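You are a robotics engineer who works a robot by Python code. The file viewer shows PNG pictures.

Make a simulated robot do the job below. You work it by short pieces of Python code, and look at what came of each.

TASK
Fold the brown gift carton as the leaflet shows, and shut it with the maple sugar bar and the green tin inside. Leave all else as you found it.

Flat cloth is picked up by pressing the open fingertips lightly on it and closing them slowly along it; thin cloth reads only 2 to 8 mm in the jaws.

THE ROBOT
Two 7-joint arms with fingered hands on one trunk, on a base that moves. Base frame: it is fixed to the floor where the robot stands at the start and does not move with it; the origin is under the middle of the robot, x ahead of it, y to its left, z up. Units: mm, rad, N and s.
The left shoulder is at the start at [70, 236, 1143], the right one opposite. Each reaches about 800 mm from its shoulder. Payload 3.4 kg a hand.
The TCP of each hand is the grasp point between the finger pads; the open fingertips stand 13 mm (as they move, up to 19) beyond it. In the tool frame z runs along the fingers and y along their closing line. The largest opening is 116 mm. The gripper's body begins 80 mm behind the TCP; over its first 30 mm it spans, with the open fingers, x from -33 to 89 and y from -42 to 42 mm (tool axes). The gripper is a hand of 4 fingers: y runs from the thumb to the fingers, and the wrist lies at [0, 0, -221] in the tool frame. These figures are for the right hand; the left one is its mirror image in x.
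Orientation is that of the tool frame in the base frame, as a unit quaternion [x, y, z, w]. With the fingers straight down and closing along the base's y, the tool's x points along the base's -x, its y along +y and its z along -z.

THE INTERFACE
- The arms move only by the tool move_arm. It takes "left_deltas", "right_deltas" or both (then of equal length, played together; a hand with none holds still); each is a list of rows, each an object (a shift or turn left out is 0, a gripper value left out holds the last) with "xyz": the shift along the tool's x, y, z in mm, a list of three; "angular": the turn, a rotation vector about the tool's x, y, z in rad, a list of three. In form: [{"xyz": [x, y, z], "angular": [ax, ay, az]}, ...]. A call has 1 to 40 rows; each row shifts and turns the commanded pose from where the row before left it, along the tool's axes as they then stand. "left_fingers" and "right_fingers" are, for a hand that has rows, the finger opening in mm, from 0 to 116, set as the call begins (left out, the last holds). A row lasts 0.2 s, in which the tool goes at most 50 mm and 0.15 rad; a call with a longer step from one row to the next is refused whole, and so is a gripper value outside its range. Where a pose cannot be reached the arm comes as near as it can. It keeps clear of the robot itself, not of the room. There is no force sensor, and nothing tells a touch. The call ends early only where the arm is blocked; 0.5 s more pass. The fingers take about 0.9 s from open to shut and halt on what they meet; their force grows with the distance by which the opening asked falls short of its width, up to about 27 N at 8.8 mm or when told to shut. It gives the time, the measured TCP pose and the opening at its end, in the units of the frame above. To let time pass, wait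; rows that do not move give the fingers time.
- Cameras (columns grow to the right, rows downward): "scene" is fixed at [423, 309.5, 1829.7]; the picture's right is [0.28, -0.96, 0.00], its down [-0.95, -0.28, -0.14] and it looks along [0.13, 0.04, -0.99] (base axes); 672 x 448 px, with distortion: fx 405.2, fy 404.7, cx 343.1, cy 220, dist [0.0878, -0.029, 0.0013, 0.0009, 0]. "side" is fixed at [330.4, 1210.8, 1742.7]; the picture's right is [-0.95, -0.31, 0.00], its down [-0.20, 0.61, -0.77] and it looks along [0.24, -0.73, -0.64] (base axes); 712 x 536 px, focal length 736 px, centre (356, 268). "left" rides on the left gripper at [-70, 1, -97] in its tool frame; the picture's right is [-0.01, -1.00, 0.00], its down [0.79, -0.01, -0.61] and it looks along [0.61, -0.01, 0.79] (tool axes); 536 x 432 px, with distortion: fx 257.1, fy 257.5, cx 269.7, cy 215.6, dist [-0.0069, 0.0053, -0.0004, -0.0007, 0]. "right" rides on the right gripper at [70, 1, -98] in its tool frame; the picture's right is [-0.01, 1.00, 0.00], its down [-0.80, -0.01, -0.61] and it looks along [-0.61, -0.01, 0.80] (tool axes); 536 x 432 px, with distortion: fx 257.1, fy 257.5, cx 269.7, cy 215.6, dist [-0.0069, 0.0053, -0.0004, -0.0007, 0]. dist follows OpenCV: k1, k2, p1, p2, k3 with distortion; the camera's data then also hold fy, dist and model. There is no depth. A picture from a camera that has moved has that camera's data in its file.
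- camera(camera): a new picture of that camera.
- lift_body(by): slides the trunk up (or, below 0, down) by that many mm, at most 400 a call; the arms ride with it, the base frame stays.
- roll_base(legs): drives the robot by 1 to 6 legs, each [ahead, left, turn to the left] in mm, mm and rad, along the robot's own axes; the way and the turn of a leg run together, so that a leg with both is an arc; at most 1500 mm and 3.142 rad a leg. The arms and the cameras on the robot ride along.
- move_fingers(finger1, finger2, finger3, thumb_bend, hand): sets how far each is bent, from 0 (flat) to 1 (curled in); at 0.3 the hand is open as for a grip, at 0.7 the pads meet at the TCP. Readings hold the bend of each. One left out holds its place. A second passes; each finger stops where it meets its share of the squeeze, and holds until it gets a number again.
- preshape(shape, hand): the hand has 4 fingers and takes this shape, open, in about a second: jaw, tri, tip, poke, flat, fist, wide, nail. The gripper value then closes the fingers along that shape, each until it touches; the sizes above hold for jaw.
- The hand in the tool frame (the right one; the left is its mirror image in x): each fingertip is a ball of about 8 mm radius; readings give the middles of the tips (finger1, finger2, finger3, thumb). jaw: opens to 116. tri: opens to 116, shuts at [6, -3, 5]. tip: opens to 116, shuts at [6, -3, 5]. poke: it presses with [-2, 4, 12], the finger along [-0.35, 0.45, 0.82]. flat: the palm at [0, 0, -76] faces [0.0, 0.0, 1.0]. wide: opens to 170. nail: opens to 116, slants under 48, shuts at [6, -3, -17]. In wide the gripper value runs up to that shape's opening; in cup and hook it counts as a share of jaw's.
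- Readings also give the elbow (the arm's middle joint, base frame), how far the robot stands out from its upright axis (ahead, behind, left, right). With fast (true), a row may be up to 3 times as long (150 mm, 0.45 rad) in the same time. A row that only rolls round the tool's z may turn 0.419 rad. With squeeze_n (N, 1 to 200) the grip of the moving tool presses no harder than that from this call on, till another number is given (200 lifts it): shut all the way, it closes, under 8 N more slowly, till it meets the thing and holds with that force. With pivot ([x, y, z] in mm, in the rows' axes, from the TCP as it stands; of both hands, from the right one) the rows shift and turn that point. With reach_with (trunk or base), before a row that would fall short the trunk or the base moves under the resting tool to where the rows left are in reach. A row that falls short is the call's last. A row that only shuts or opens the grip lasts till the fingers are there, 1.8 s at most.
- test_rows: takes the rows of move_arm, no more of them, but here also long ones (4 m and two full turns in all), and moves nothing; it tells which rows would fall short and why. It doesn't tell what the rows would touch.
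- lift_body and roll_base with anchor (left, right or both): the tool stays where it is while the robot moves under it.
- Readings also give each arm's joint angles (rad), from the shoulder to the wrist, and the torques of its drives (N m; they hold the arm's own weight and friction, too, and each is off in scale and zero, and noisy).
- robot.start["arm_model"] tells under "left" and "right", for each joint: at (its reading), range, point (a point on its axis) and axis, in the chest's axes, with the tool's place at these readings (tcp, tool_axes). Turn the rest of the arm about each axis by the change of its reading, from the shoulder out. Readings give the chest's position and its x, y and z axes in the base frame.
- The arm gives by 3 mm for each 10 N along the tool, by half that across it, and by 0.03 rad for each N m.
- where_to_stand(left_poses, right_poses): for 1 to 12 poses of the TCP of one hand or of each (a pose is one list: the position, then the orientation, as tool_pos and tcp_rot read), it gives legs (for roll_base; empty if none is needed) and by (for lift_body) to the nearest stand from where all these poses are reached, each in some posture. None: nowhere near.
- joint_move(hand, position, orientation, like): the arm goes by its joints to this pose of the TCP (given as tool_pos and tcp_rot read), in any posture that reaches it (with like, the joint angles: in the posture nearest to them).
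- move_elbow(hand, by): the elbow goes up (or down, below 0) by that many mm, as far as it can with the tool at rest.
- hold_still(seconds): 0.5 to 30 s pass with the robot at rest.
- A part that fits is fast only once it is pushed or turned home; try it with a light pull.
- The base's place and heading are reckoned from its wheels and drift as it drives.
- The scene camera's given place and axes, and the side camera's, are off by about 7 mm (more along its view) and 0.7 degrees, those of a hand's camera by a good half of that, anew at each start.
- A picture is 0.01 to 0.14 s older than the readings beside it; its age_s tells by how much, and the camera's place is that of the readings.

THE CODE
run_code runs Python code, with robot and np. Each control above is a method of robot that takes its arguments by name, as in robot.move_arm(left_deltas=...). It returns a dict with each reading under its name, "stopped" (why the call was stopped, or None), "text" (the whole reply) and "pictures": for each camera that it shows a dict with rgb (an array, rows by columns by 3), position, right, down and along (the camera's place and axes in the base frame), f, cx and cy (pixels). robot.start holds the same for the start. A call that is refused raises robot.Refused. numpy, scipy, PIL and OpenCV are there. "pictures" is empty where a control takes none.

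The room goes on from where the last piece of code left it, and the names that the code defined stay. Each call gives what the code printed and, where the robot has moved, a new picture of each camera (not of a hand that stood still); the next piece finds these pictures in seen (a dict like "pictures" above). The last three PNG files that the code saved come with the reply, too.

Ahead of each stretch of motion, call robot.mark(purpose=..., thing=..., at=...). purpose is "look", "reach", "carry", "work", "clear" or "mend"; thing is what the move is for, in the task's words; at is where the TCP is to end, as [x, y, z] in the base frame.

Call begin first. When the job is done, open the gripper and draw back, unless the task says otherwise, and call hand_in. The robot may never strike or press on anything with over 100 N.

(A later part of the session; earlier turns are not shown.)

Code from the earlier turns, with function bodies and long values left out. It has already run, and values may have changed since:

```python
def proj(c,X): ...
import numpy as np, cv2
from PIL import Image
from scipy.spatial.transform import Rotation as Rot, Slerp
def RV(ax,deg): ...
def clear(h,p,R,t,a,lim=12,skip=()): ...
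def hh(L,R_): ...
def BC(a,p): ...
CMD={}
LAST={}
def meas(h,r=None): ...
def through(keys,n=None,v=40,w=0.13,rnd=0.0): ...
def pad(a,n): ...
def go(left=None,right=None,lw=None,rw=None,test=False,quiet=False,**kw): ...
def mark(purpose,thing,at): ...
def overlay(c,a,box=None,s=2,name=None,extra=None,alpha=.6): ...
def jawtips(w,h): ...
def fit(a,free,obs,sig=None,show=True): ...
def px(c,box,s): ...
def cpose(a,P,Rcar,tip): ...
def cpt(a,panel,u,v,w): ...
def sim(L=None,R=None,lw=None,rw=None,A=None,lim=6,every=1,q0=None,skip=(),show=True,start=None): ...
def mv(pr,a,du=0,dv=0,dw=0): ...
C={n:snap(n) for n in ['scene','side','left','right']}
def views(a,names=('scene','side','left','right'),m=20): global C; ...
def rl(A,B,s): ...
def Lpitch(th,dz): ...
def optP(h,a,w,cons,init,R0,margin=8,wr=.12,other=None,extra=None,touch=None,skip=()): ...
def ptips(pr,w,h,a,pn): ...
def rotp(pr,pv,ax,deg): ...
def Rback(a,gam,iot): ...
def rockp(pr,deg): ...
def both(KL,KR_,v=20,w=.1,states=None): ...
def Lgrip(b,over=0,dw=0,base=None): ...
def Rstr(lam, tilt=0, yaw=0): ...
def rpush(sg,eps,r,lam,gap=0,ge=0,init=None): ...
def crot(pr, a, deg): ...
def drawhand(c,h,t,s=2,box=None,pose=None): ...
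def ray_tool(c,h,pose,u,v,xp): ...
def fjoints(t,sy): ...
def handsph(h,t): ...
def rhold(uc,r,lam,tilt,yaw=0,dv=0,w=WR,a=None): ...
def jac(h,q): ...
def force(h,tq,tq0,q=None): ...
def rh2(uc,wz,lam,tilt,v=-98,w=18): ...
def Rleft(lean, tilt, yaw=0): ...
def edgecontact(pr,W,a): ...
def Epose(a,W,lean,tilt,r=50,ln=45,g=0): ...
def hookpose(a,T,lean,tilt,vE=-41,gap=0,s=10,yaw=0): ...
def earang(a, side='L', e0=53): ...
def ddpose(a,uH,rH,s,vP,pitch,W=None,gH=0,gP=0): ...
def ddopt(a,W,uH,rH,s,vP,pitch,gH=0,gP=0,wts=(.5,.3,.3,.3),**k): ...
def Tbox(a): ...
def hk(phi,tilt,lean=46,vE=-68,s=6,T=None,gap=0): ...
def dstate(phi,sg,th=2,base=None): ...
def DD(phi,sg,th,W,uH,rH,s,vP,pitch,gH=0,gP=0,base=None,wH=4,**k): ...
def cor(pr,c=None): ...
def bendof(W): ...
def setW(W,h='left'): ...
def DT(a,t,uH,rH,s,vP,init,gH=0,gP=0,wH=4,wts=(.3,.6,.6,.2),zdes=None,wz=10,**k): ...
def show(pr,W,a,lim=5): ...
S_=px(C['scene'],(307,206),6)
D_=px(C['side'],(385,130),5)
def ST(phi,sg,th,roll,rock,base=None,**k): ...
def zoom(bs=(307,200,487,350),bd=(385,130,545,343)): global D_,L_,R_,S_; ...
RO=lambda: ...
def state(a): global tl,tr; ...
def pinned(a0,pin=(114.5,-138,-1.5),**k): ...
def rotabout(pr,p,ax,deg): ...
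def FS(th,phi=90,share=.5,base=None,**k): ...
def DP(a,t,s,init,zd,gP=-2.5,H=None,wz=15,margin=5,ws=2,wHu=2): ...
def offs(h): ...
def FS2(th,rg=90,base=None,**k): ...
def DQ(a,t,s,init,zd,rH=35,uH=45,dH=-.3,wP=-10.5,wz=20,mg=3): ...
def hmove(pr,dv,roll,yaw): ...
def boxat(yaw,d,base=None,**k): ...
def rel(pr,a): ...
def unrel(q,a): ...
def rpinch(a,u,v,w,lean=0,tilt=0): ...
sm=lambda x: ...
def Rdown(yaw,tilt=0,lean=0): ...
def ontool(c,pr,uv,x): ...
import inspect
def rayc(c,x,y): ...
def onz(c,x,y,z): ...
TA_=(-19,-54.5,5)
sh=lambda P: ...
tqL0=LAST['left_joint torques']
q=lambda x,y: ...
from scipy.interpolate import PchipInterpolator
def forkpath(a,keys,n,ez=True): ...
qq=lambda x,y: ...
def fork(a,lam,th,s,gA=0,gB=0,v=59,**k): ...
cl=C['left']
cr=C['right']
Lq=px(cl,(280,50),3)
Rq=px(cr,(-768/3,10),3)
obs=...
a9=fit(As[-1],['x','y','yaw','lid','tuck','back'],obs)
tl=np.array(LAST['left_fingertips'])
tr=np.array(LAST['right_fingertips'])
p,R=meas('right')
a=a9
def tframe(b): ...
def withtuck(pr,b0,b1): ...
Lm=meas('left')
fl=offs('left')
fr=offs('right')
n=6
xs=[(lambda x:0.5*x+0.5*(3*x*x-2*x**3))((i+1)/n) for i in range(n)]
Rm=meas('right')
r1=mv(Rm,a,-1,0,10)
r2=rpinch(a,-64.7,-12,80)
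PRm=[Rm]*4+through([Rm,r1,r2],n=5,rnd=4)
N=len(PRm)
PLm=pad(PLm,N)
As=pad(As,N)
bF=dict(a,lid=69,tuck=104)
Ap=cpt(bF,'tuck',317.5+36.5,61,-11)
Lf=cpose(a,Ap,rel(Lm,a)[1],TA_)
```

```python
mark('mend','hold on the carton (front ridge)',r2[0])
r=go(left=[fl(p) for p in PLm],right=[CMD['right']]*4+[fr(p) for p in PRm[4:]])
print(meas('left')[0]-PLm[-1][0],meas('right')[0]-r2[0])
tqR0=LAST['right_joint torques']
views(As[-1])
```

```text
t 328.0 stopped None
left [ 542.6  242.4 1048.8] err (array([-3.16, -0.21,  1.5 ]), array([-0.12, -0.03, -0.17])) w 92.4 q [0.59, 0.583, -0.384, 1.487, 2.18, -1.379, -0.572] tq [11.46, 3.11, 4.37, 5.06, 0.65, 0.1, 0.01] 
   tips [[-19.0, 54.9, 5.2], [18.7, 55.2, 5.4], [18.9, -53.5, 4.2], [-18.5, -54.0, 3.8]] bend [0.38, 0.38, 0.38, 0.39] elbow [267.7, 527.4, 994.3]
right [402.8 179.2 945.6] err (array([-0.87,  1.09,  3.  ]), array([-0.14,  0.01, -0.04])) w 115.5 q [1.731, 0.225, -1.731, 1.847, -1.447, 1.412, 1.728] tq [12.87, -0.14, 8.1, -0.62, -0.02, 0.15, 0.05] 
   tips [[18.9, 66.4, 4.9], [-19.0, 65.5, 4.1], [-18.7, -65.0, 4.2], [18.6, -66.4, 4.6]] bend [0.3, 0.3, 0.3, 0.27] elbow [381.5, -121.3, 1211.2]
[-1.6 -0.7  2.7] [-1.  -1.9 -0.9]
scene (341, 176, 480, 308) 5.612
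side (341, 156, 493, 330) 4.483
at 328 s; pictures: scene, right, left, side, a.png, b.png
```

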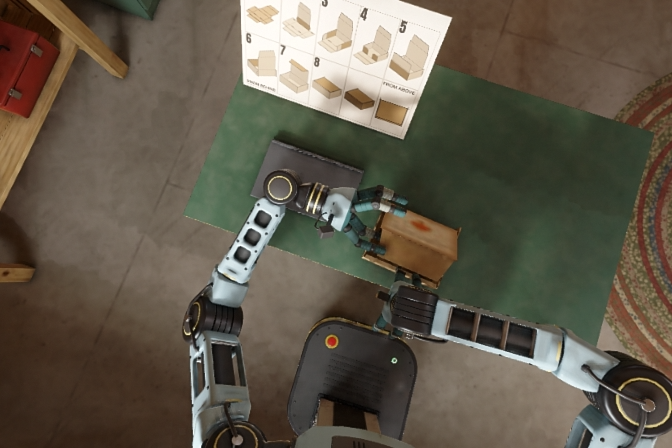

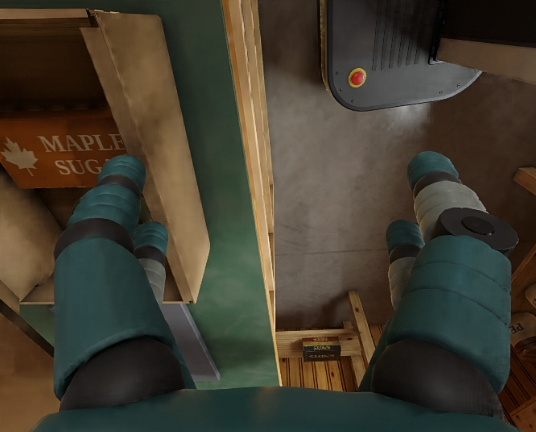

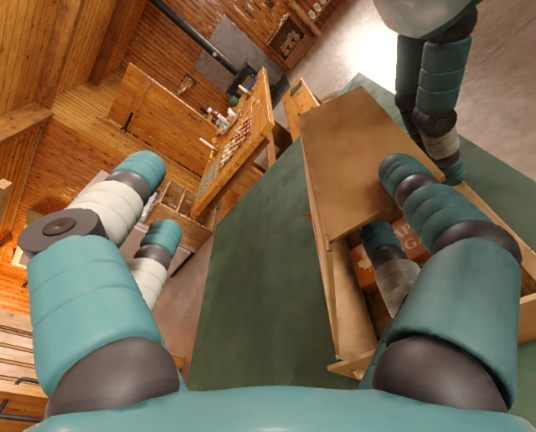

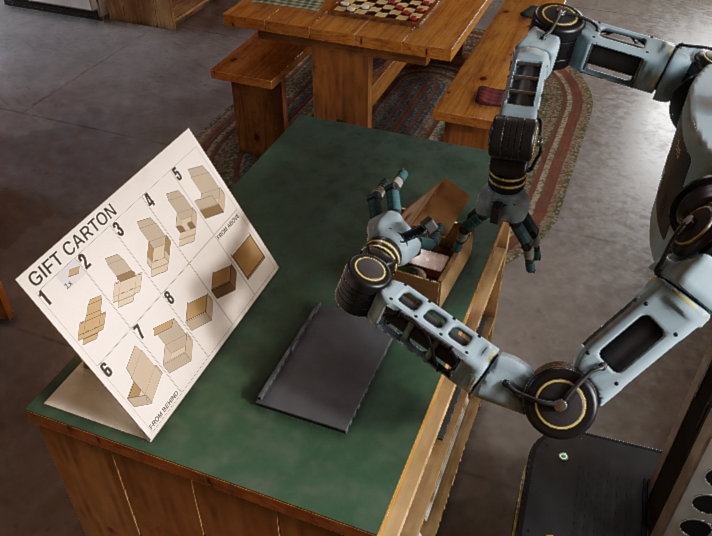

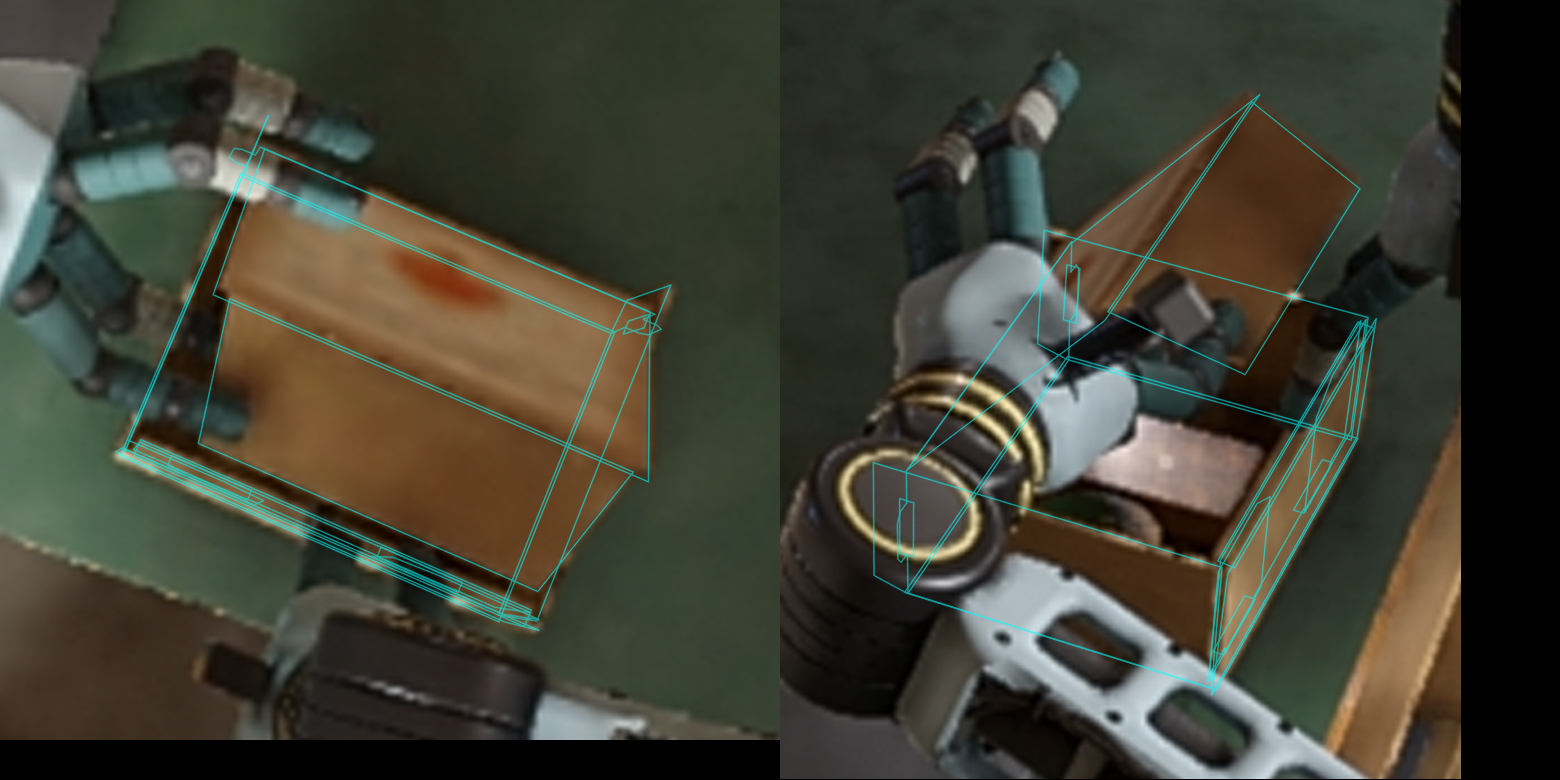

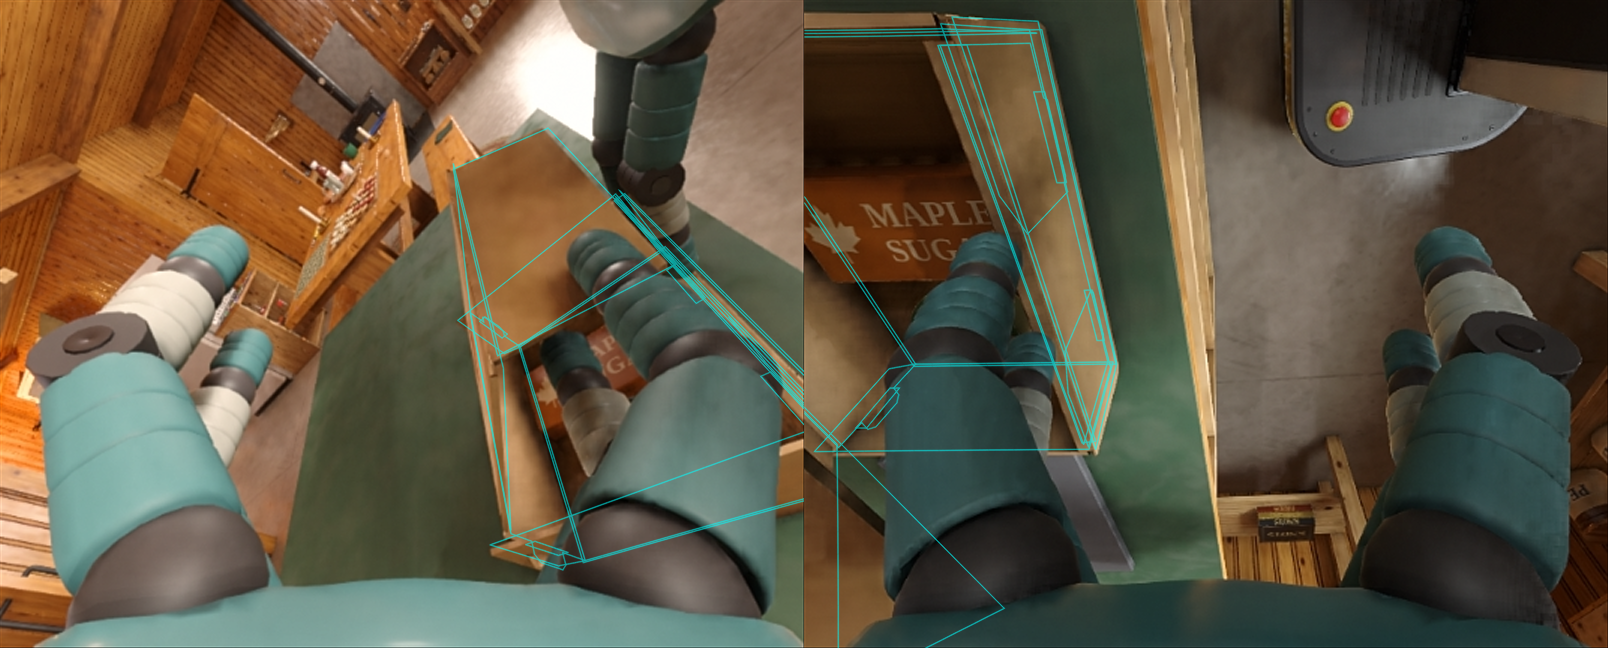

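```python
cl=C['left'];cr=C['right']
Image.fromarray(np.hstack([overlay(cr,None,(65,0,175,70),7),overlay(cr,None,(130,250,240,320),7)])).save('b.png')
Image.fromarray(overlay(cl,None,(280,60,536,400),3.3)).save('a.png')
```

```text
at 328 s; pictures: b.png, a.png
```

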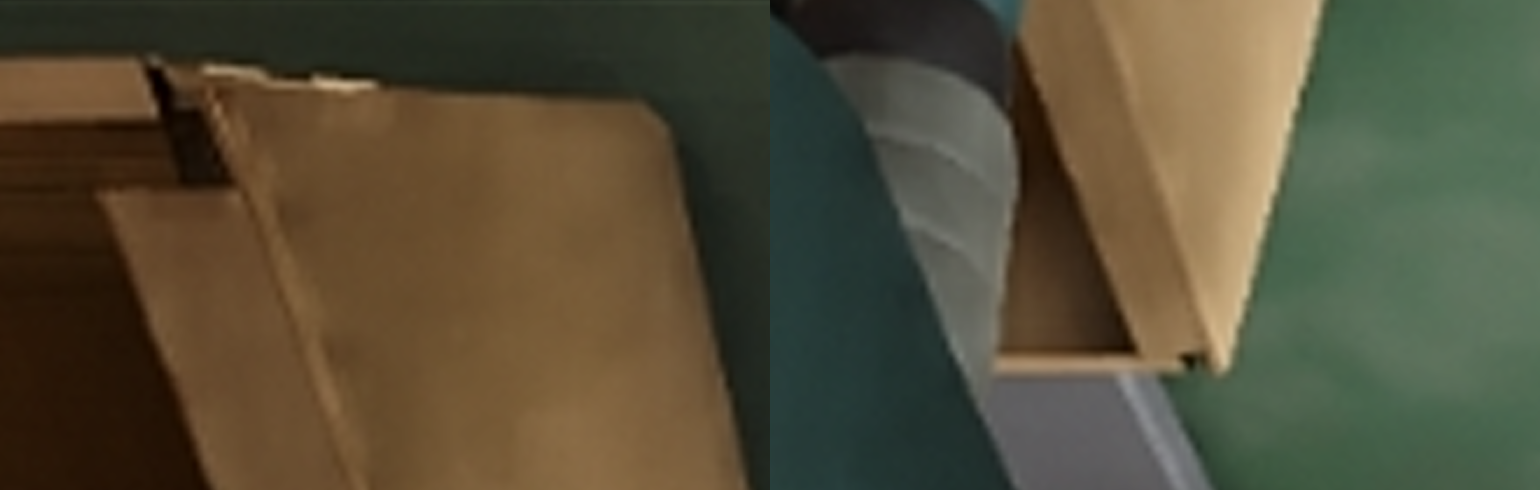

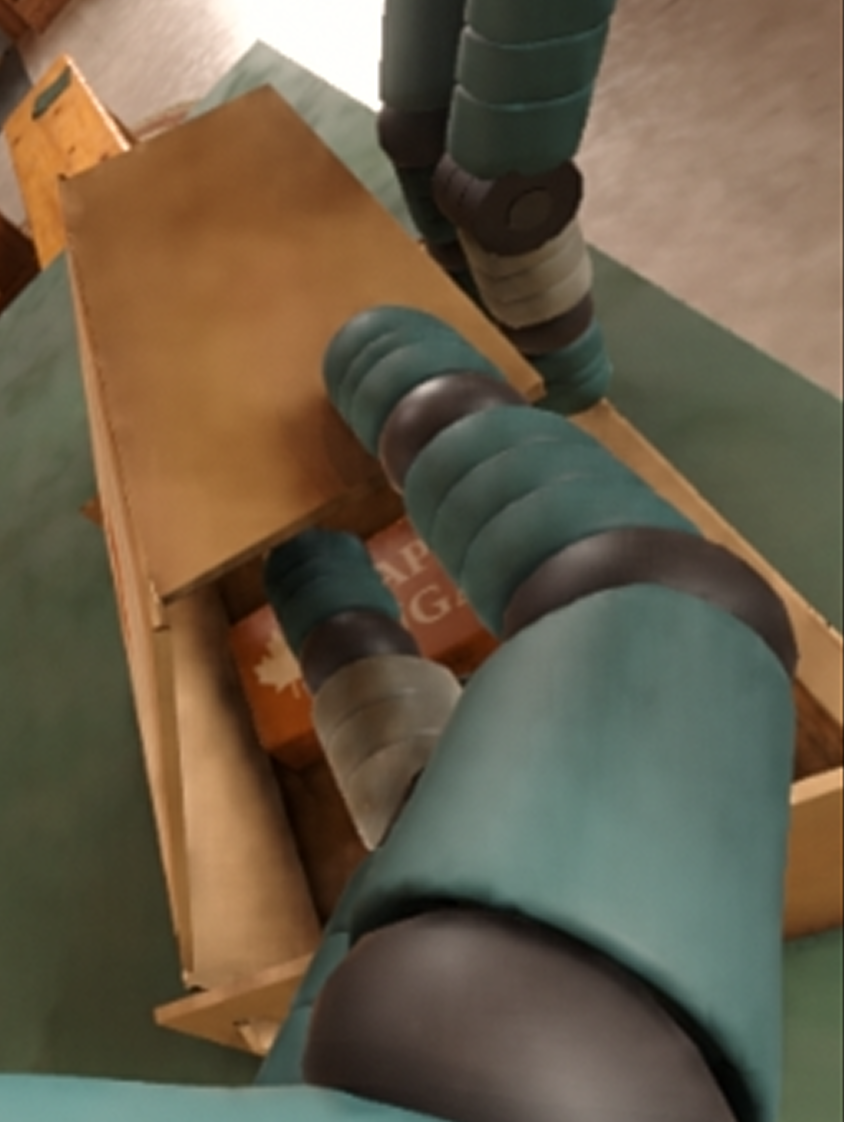

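```python
q=lambda x,y:(65+x/7,y/7) if x<770 else (130+(x-770)/7,250+y/7)
for w in (63,64.5):
    print(w,[BC(a,onz(cr,*q(x,y),861.5+w)).round(1).tolist() for x,y in [(97,194),(238,189),(1142,354),(1203,350)]])
p,R=meas('right');tr=np.array(LAST['right_fingertips']);print([BC(a,p+R@t).round(1).tolist() for t in tr[2:]],[BC(a,p+R@np.array(t)).round(1).tolist() for t in [(-19,-66,5),(19,-66,5)]])
Lq=px(cl,(280,60),3.3)
obs=[Lq(('tuck',372,-66,-3),270,85),Lq(('tuck',372,66,-3),541,380),Lq(('tuck',372,66,0),545,395),Lq(('tuck',317.5,77,-3),162,597),Lq(('lid',317.5,83,-3),153,628),Lq(('lid',317.5,-83,-3),60,178),Lq(('sL',145,150,-3),156,1020),Lq(('sR',145,-150,0),82,510),Lq(('lid',195,83,-3),183,975)]
b1=fit(As[-1],['lid','tuck'],obs)
tl=np.array(LAST['left_fingertips'])
print(ptips(meas('left'),tl,'left',b1,'tuck')[2:],ptips(meas('left'),tl,'left',b1,'lid')[2:],clear('left',*meas('left'),tl,b1,8))
```

```text
63 [[6.5, -83.7, 63.0], [-1.2, -83.8, 63.0], [6.1, 88.7, 63.0], [-0.9, 88.0, 63.0]]
64.5 [[5.6, -83.8, 64.5], [-2.0, -83.9, 64.5], [5.2, 86.5, 64.5], [-1.7, 85.8, 64.5]]
[[-0.4, 4.5, 79.4], [0.9, -32.8, 79.1]] [[0.6, 4.8, 78.6], [0.5, -33.2, 78.7]]
{'lid': '39.8+-0.2', 'tuck': '71.6+-0.7'} cam shifts [ 2.2  0.  -2.1]
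[(('tuck', 372, -66, -3), [0.1, -1.3]), (('tuck', 372, 66, -3), [0.2, -0.1]), (('tuck', 372, 66, 0), [-0.2, 0.6]), (('tuck', 317.5, 77, -3), [-2.6, -2.4]), (('lid', 317.5, 83, -3), [0.6, 1.7]), (('lid', 317.5, -83, -3), [0.1, -0.3]), (('sL', 145, 150, -3), [-0.3, 0.1]), (('sR', 145, -150, 0), [0.0, 0.7]), (('lid', 195, 83, -3), [0.4, -0.7])]
[[336.7  63.8  19.4]
 [356.   61.2 -12.6]] [[304.6  63.8  23.2]
 [341.   61.2  31.4]] ['tuck:f4d 2.3(out)']
at 328 s; pictures: none, as the robot has not moved
```

```python
fr=offs('right')
PR_=[fr(rpinch(a,-63.0,-13,w_)) for w_ in (76,72,69,66.5,65)]
mark('mend','hold on the carton (front ridge)',rpinch(a,-63,-13,71)[0])
r=go(right=PR_)
p,R=meas('right');tr=np.array(LAST['right_fingertips'])
print(force('right',LAST['right_joint torques'],tqR0),[BC(a,p+R@t).round(1).tolist() for t in tr[2:]])
views(b1)
```

```text
t 329.7 stopped None
left [ 540.4  242.2 1048.1] err (array([-5.36, -0.41,  0.8 ]), array([ 0.04, -0.04, -0.23])) w 93.6 q [0.593, 0.579, -0.386, 1.48, 2.18, -1.381, -0.574] tq [12.2, 2.55, 4.12, 4.66, 0.54, 0.14, 0.01] 
   tips [[-19.0, 54.9, 5.2], [18.7, 55.2, 5.4], [18.9, -53.5, 4.2], [-18.0, -55.0, 4.8]] bend [0.38, 0.38, 0.38, 0.38] elbow [264.0, 524.0, 995.3]
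right [404.4 181.8 936.2] err (array([-1.79,  2.97,  7.7 ]), array([ 0.09, -1.46, -0.29])) w 115.4 q [1.721, 0.225, -1.756, 1.857, -1.497, 1.381, 1.745] tq [8.28, 0.86, 1.63, -0.57, 0.06, -0.3, 0.05] 
   tips [[18.9, 66.4, 4.9], [-19.0, 65.5, 4.1], [-18.5, -67.3, 3.6], [18.4, -66.9, 4.3]] bend [0.3, 0.3, 0.29, 0.3] elbow [380.2, -121.3, 1207.4]
(array([  2.3,  -0.8, -18.9]), array([521., 384.,   6.]), array([ 0.8,  0.9, -0.6,  0.1,  0.1, -0.1, -0. ])) [[3.3, 7.0, 72.9], [2.7, -29.9, 71.9]]
scene (341, 176, 480, 308) 5.612
side (341, 156, 493, 330) 4.483
at 330 s; pictures: scene, right, side, a.png, b.png
```

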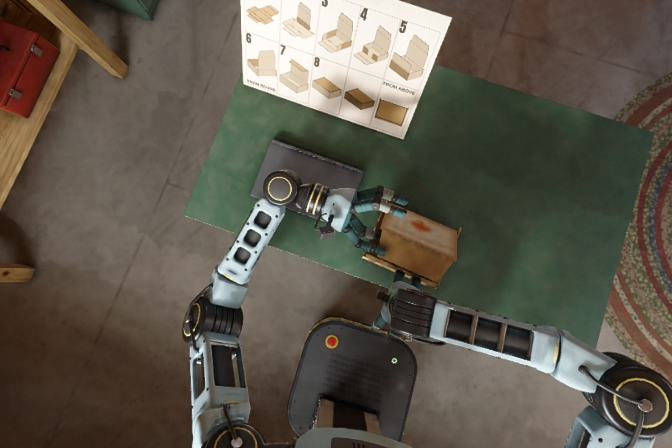

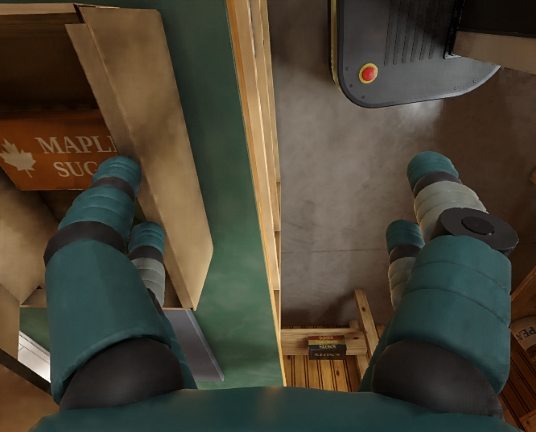

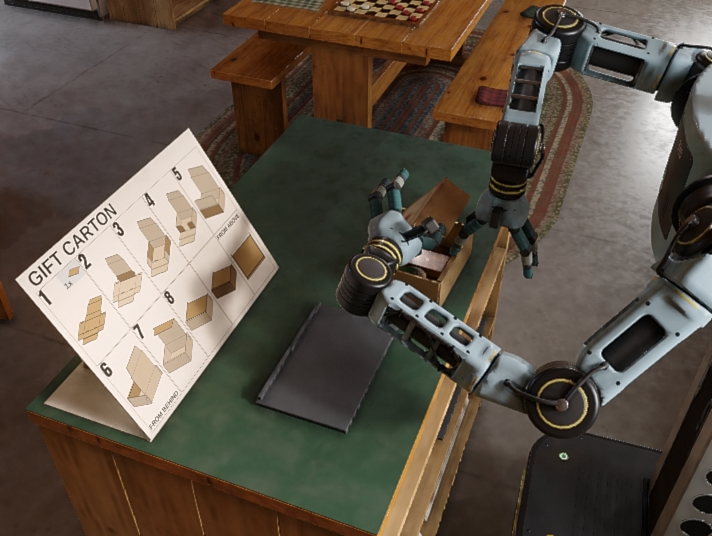

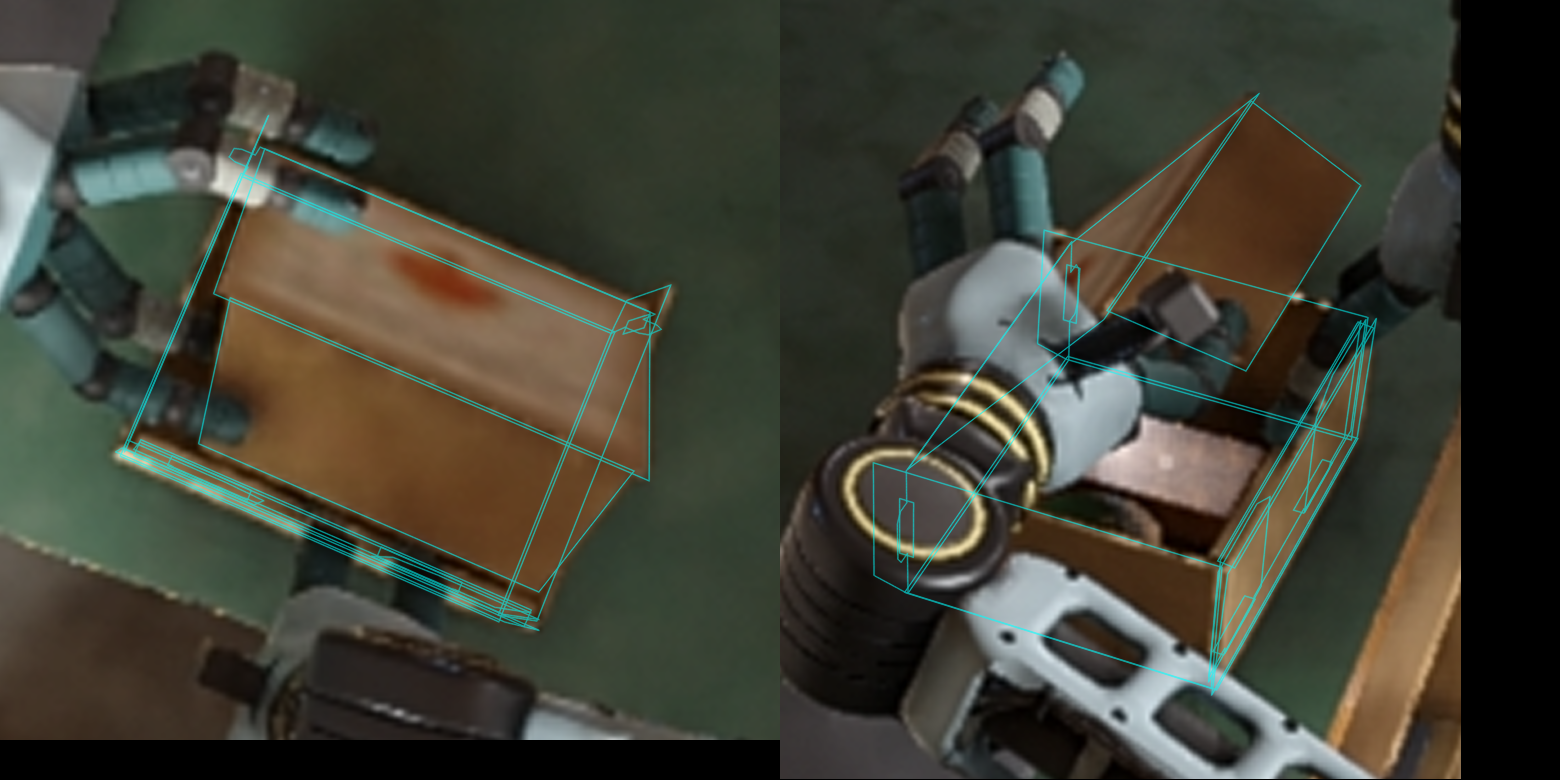

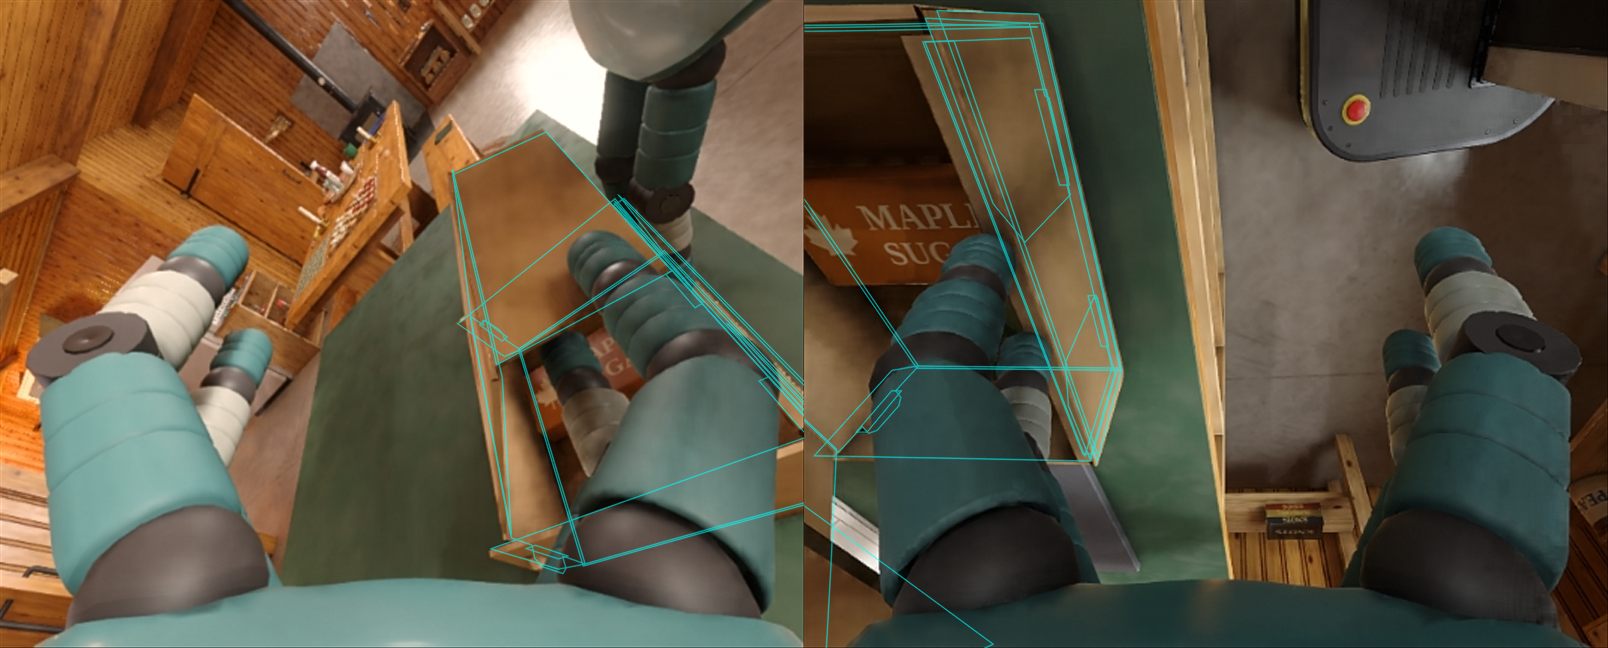

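```python
def thumbstate(b):
    pr=meas('left');T=ptips(pr,np.array([[-19,54.5,5],[19,54.5,5],[19,-54.5,5],[-19,-54.5,5]]),'left',b,'tuck')
    return T[3][0]-317.5,T[3][1],-11-T[3][2],np.degrees(np.arctan2(T[2][2]-T[3][2],T[2][0]-T[3][0]))
b2=dict(b1,lid=40.3,tuck=70.5);print(thumbstate(b1),thumbstate(b2))
def tpose(b0,R0,al0,lam,th,s,v,g,al):
    b=dict(b0,lid=lam,tuck=th);d=(lam+th+al)-(b0['lid']+b0['tuck']+al0)
    return cpose(b,cpt(b,'tuck',317.5+s,v,-11-g),RV((0,1,0),-d)@R0,TA_),b
def tpath(b0,keys,n):
    s,v,g,al=thumbstate(b0);R0=rel(meas('left'),b0)[1]
    K_=np.array([(b0['lid'],b0['tuck'],s,v,g,al)]+[tuple(v if x is None else x for x in k) for k in keys],float)
    Ps=[tpose(b0,R0,al,*k)[0] for k in K_]
    t=np.r_[0,np.cumsum([max(np.linalg.norm(Rot.from_matrix(p[1].T@q_[1]).as_rotvec())/0.13,np.linalg.norm(p[0]-q_[0])/12) for p,q_ in zip(Ps[:-1],Ps[1:])])]
    f=PchipInterpolator(t/t[-1],K_,axis=0);x=np.arange(1,n+1)/n;x=0.6*x+0.4*(3*x*x-2*x**3)
    o=[tpose(b0,R0,al,*k) for k in f(x)];return [p for p,b in o],[b for p,b in o]
P_,As=tpath(b2,[(46,93,37.8,None,-0.3,114),(56.5,107,37,None,-1.0,108)],10)
Rm=meas('right')
sim(L=P_,R=[Rm]*len(P_),lw=93,rw=116,A=As,lim=9)
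for p,b in zip(P_,As): print(cpt(b,'tuck',372,0,-3).round(1),BC(a,p[0]+p[1]@np.array(TA_)).round(1))
for th in (104,106,108,110):
    print(th,[cpt(dict(a,lid=l,tuck=th),'tuck',372,0,-3)[[0,2]].round(1).tolist() for l in (58,62,66,70)])
```

```text
(np.float64(41.39999999999998), np.float64(59.6), np.float64(1.8000000000000007), np.float64(120.4195796027962)) (np.float64(40.39999999999998), np.float64(59.6), np.float64(1.6999999999999993), np.float64(120.8339520882846))
 0 L q[0.6 0.6 -0.4 1.5 2.2 -1.4 -0.6] ['tuck:f4d 2.3(out)'] R q[1.7 0.2 -1.8 1.8 -1.5 1.4 1.7] ['front:f4t 1.6(in)', 'ridge:f4t -0.5(out)', 'inner:f4t -0.5(in)', 'eR:f4t 6.2(in)']
 1 L q[0.6 0.6 -0.4 1.5 2.2 -1.4 -0.7] ['tuck:f4d 1.9(out)'] R q[1.7 0.2 -1.8 1.8 -1.5 1.4 1.7] ['front:f4t 1.6(in)', 'ridge:f4t -0.5(out)', 'inner:f4t -0.5(in)', 'eR:f4t 6.2(in)']
 2 L q[0.5 0.6 -0.3 1.5 2.2 -1.4 -0.8] ['tuck:f4d 1.5(out)'] R q[1.7 0.2 -1.8 1.8 -1.5 1.4 1.7] ['front:f4t 1.6(in)', 'ridge:f4t -0.5(out)', 'inner:f4t -0.5(in)', 'eR:f4t 6.2(in)']
 3 L q[0.5 0.6 -0.3 1.5 2.2 -1.4 -0.8] ['tuck:f4t 1.1(out)'] R q[1.7 0.2 -1.8 1.8 -1.5 1.4 1.7] ['front:f4t 1.6(in)', 'ridge:f4t -0.5(out)', 'inner:f4t -0.5(in)', 'eR:f4t 6.2(in)']
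 4 L q[0.5 0.6 -0.3 1.5 2.2 -1.4 -0.9] ['tuck:f4t 0.8(out)'] R q[1.7 0.2 -1.8 1.8 -1.5 1.4 1.7] ['front:f4t 1.6(in)', 'ridge:f4t -0.5(out)', 'inner:f4t -0.5(in)', 'eR:f4t 6.2(in)']
 5 L q[0.5 0.6 -0.3 1.5 2.1 -1.4 -1.0] ['tuck:f4t 0.5(out)'] R q[1.7 0.2 -1.8 1.8 -1.5 1.4 1.7] ['front:f4t 1.6(in)', 'ridge:f4t -0.5(out)', 'inner:f4t -0.5(in)', 'eR:f4t 6.2(in)']
 6 L q[0.4 0.5 -0.3 1.6 2.1 -1.4 -1.1] ['tuck:f4t 0.3(out)'] R q[1.7 0.2 -1.8 1.8 -1.5 1.4 1.7] ['tuck:f3m 7.8(out)', 'front:f4t 1.6(in)', 'ridge:f4t -0.5(out)', 'inner:f4t -0.5(in)', 'eR:f4t 6.2(in)']
 7 L q[0.4 0.5 -0.3 1.6 2.1 -1.4 -1.2] ['lid:f3t 8.2(in)', 'tuck:f4t 0.2(out)'] R q[1.7 0.2 -1.8 1.8 -1.5 1.4 1.7] ['tuck:f3m 6.7(out)', 'front:f4t 1.6(in)', 'ridge:f4t -0.5(out)', 'inner:f4t -0.5(in)', 'eR:f4t 6.2(in)']
 8 L q[0.4 0.5 -0.2 1.6 2.1 -1.4 -1.3] ['lid:f3t 7.4(in)', 'tuck:f4t 0.0(out)'] R q[1.7 0.2 -1.8 1.8 -1.5 1.4 1.7] ['tuck:f3d 6.4(out)', 'front:f4t 1.6(in)', 'ridge:f4t -0.5(out)', 'inner:f4t -0.5(in)', 'eR:f4t 6.2(in)']
 9 L q[0.4 0.5 -0.2 1.6 2.1 -1.4 -1.3] ['lid:f3t 6.8(in)', 'tuck:f4t 0.0(out)'] R q[1.7 0.2 -1.8 1.8 -1.5 1.4 1.7] ['tuck:f3d 5.8(out)', 'front:f4t 1.6(in)', 'ridge:f4t -0.5(out)', 'inner:f4t -0.5(in)', 'eR:f4t 6.2(in)']
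[  4.1   0.  139. ] [ 13.8  59.6 153.3]
[  4.7   0.  133.8] [ 13.9  59.6 148.8]
[  5.5   0.  127.7] [ 13.9  59.6 143.4]
[  6.4   0.  121. ] [ 13.8  59.6 137.5]
[  7.6   0.  114.2] [ 13.6  59.6 131.5]
[  8.8   0.  107.4] [ 13.4  59.6 125.3]
[  9.9   0.  100.3] [ 12.9  59.6 118.7]
[10.9  0.  93.4] [ 12.3  59.6 112.1]
[11.8  0.  87.4] [ 11.8  59.6 106.2]
[12.6  0.  82.6] [ 11.4  59.6 101.4]
104 [[9.5, 80.4], [8.5, 71.7], [8.1, 63.0], [8.3, 54.4]]
106 [[11.2, 79.7], [10.3, 71.2], [9.9, 62.6], [10.2, 54.1]]
108 [[13.0, 79.1], [12.1, 70.7], [11.8, 62.3], [12.1, 53.8]]
110 [[14.8, 78.6], [14.0, 70.3], [13.7, 62.0], [14.0, 53.7]]
at 330 s; pictures: none, as the robot has not moved
```

```python
cl=C['left']
Image.fromarray(overlay(cl,None,(280,60,480,290),5)).save('a.png')
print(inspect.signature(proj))
```

```text
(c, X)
at 330 s; pictures: a.png
```

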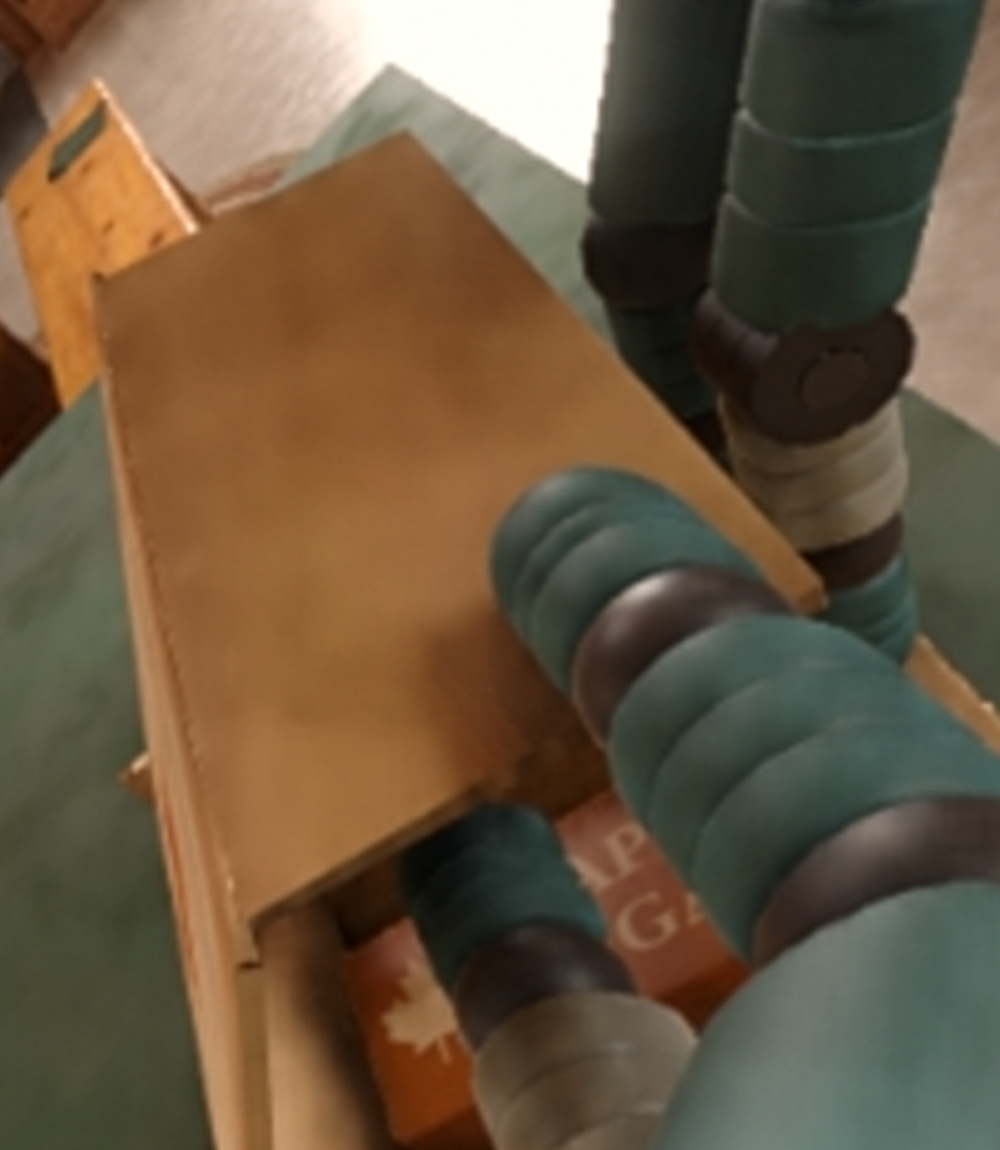

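```python
from scipy.optimize import least_squares
def tuckpnp(cl,pts,b):
    o,R=tframe(b);B=Tbox(b)[:3,:3]
    def fr_(x): return o+B@x[:3],RV(B[:,1],x[3])@RV((0,0,1),x[4])@R
    def res_(x):
        o1,R1=fr_(x);return np.r_[np.concatenate([np.ravel(proj(cl,o1+R1@np.array(P)))-np.array(xy) for P,xy in pts]),x[4]/0.5,x[1]/3]
    s=least_squares(res_,np.zeros(5));o1,R1=fr_(s.x);p,Rh=meas('left')
    print('shift',s.x.round(1),'res',s.fun.round(1))
    print('thumb nominal',(R1.T@(p+Rh@np.array(TA_)-o1)).round(1),'read',(R1.T@(p+Rh@np.array(LAST['left_fingertips'][3])-o1)).round(1),'B',(R1.T@(p+Rh@np.array([19,-54.5,5])-o1)).round(1))
    print('tip outer',BC(b,o1+R1@np.array([54.5,0,-3])).round(1),'crease',BC(b,o1).round(1))
    return o1,R1
z5=lambda x,y:(280+x/5,60+y/5)
pts=[((54.5,-66,-3),z5(410,130)),((54.5,66,-3),z5(822,582)),((54.5,66,0),z5(828,607)),((0.5,77,-3),z5(250,918)),((0.5,-77,-3),z5(103,283))]
tuckpnp(cl,pts,b2);
```

```text
shift [ 2.2  0.1 -2.   2.3  0.1] res [-0.5 -0.5  0.1  0.2  0.   0.2  0.1 -0.3  0.3  0.2  0.2  0. ]
thumb nominal [ 42.3  59.6 -13.7] read [ 42.2  59.9 -12.6] B [21.6 62.6 18.1]
tip outer [  5.3   0.  142.9] crease [ 58.3   0.1 155.9]
at 330 s; pictures: none, as the robot has not moved
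```

```python
P_,As=tpath(b2,[(46,93,39.6,None,0.9,114),(56.5,107,38.6,None,0.3,108)],10)
p,R=meas('left');e0=p-CMD['left'][0];e1=np.array([-3.9,0.2,-1.5]);dR=CMD['left'][1]@R.T
PL_=[(q_[0]-(e0+(e1-e0)*(i+1)/len(P_)),dR@q_[1]) for i,q_ in enumerate(P_)]
mark('work','tuck flap of the lid',P_[-1][0])
r=go(left=PL_)
p,R=meas('right');tr=np.array(LAST['right_fingertips'])
print(force('right',LAST['right_joint torques'],tqR0),[BC(a,p+R@t).round(1).tolist() for t in tr[2:]],meas('left')[0]-P_[-1][0])
views(As[-1])
```

```text
t 332.4 stopped None
left [ 505.9  246.7 1016.8] err (array([-4.08,  0.22, -0.92]), array([0.04, 0.08, 0.16])) w 93.0 q [0.353, 0.524, -0.22, 1.613, 2.11, -1.4, -1.29] tq [10.15, 3.94, 3.66, 4.92, 0.38, 0.3, -0.02] 
   tips [[-19.0, 54.9, 5.2], [18.7, 55.2, 5.4], [18.9, -53.5, 4.2], [-18.6, -55.2, 4.4]] bend [0.38, 0.38, 0.38, 0.38] elbow [220.5, 514.8, 955.2]
right [405.5 180.5 935.7] err (array([-0.69,  1.67,  7.2 ]), array([ 0.15, -1.71, -0.13])) w 115.2 q [1.723, 0.223, -1.756, 1.854, -1.499, 1.382, 1.745] tq [7.6, 0.16, 1.85, -0.04, 0.43, -0.32, 0.0] 
   tips [[18.9, 66.4, 4.9], [-19.0, 65.5, 4.1], [-19.4, -66.3, 5.0], [19.0, -66.4, 5.3]] bend [0.3, 0.3, 0.3, 0.3] elbow [381.0, -121.5, 1208.9]
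(array([  0.7,  -0.3, -18.8]), array([449., 403.,  55.]), array([ 0.5,  0.8, -0.4,  0. ,  0.1, -0.1, -0. ])) [[3.5, 6.9, 71.3], [3.6, -31.5, 70.7]] [-0.2  0.   0.6]
scene (341, 176, 480, 308) 5.612
side (341, 172, 493, 330) 4.937
at 332 s; pictures: scene, left, side, a.png, b.png
```

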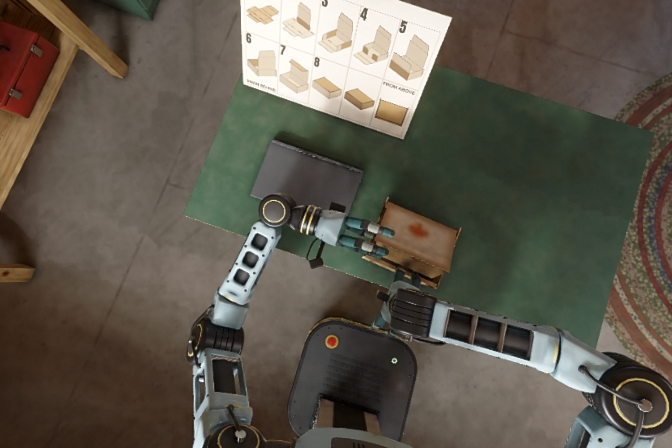

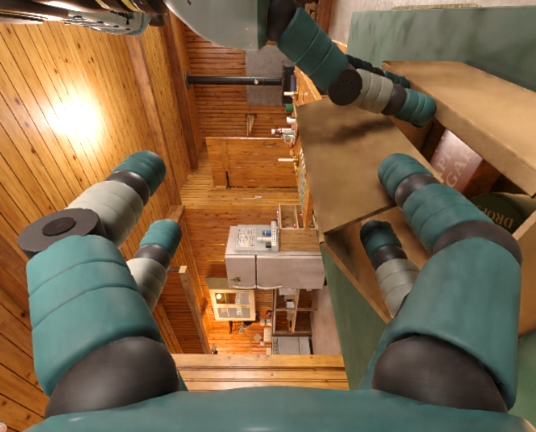

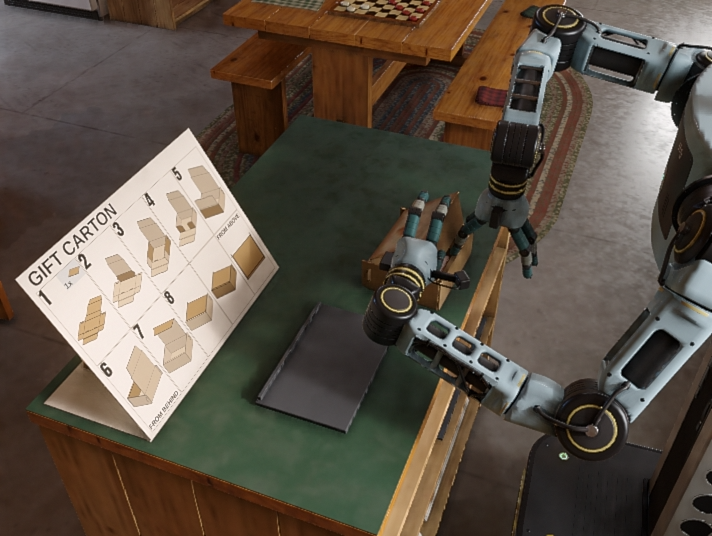

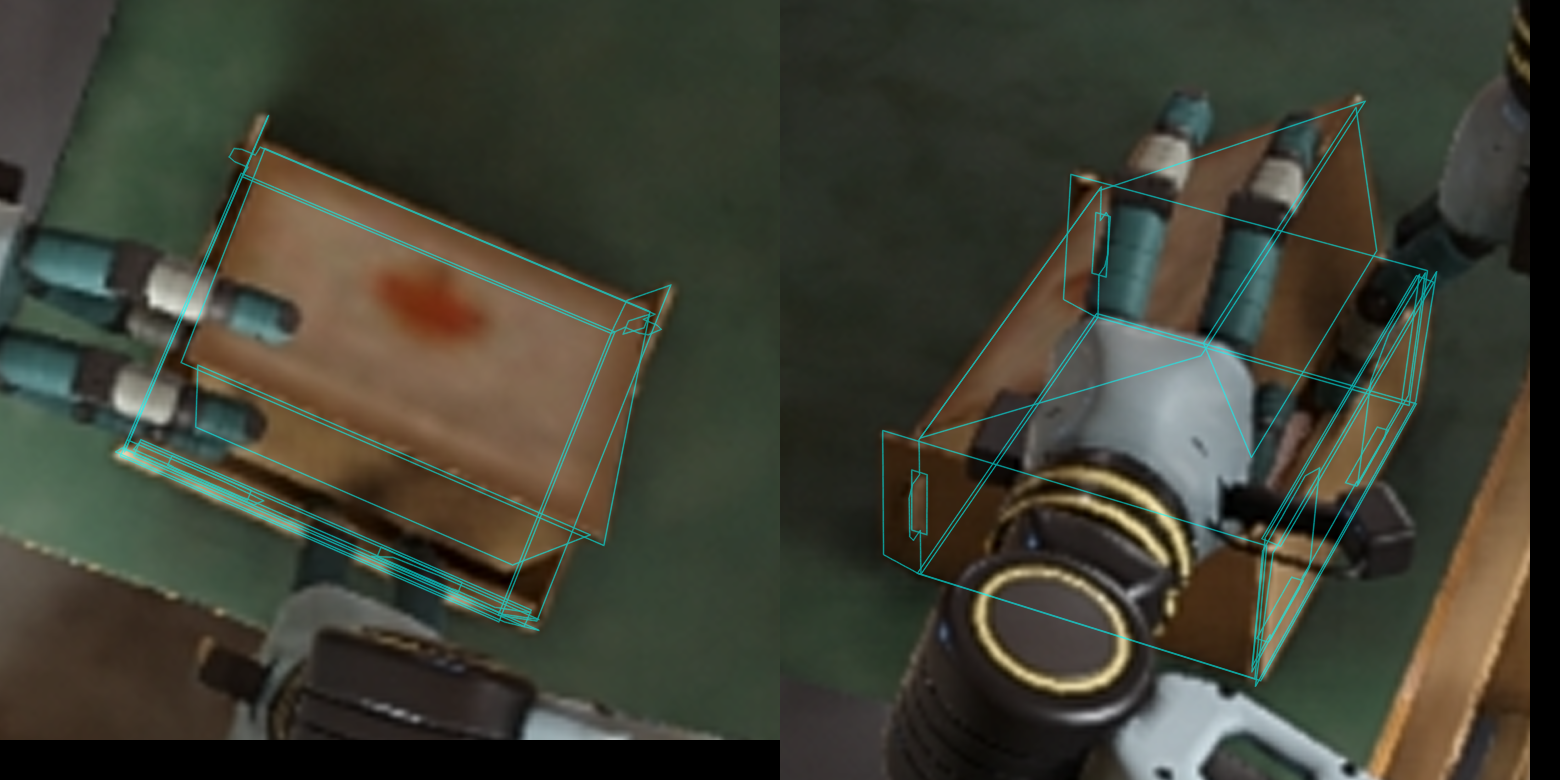

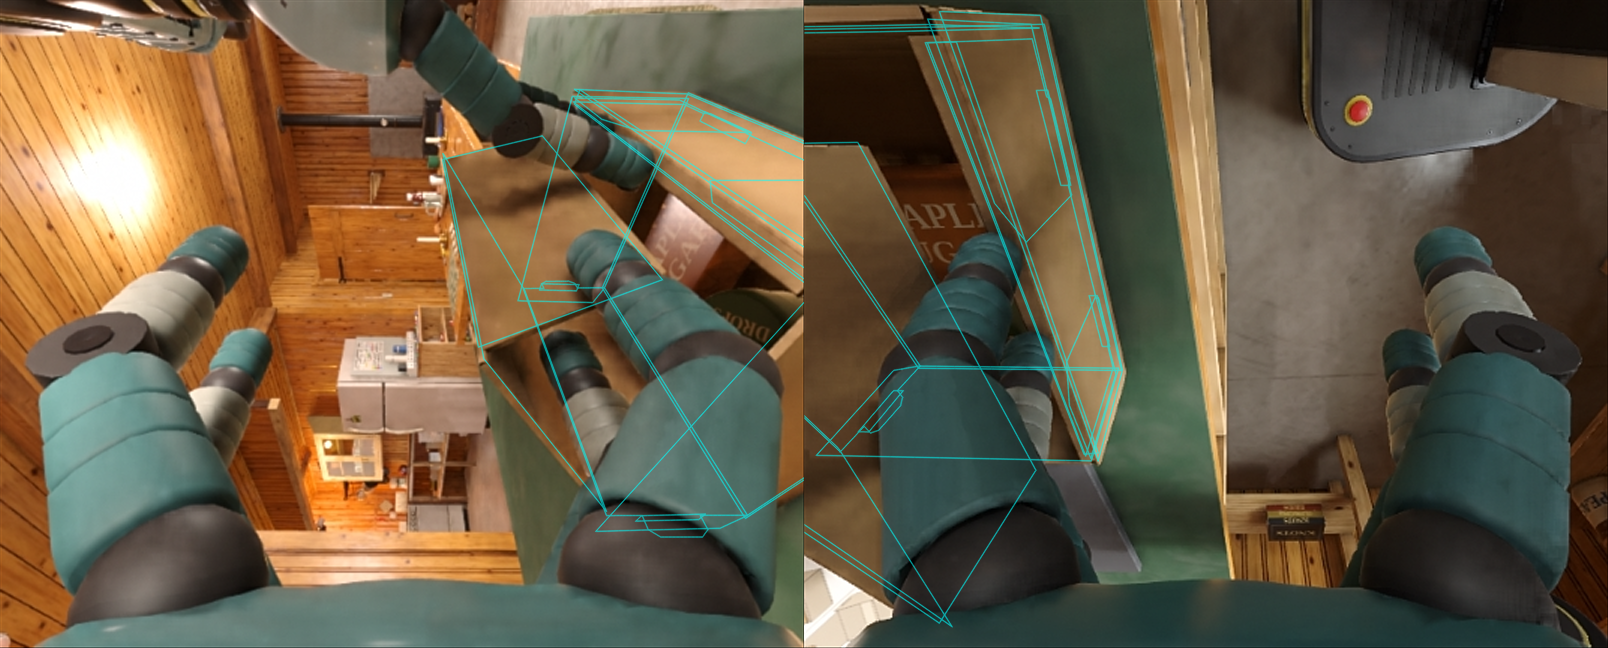

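```python
cl=C['left'];cr=C['right']
Image.fromarray(overlay(cl,None,(280,50,536,290),5)).save('a.png')
Image.fromarray(overlay(cr,None,(0,0,220,230),5)).save('b.png')
```

```text
at 332 s; pictures: a.png, b.png
```

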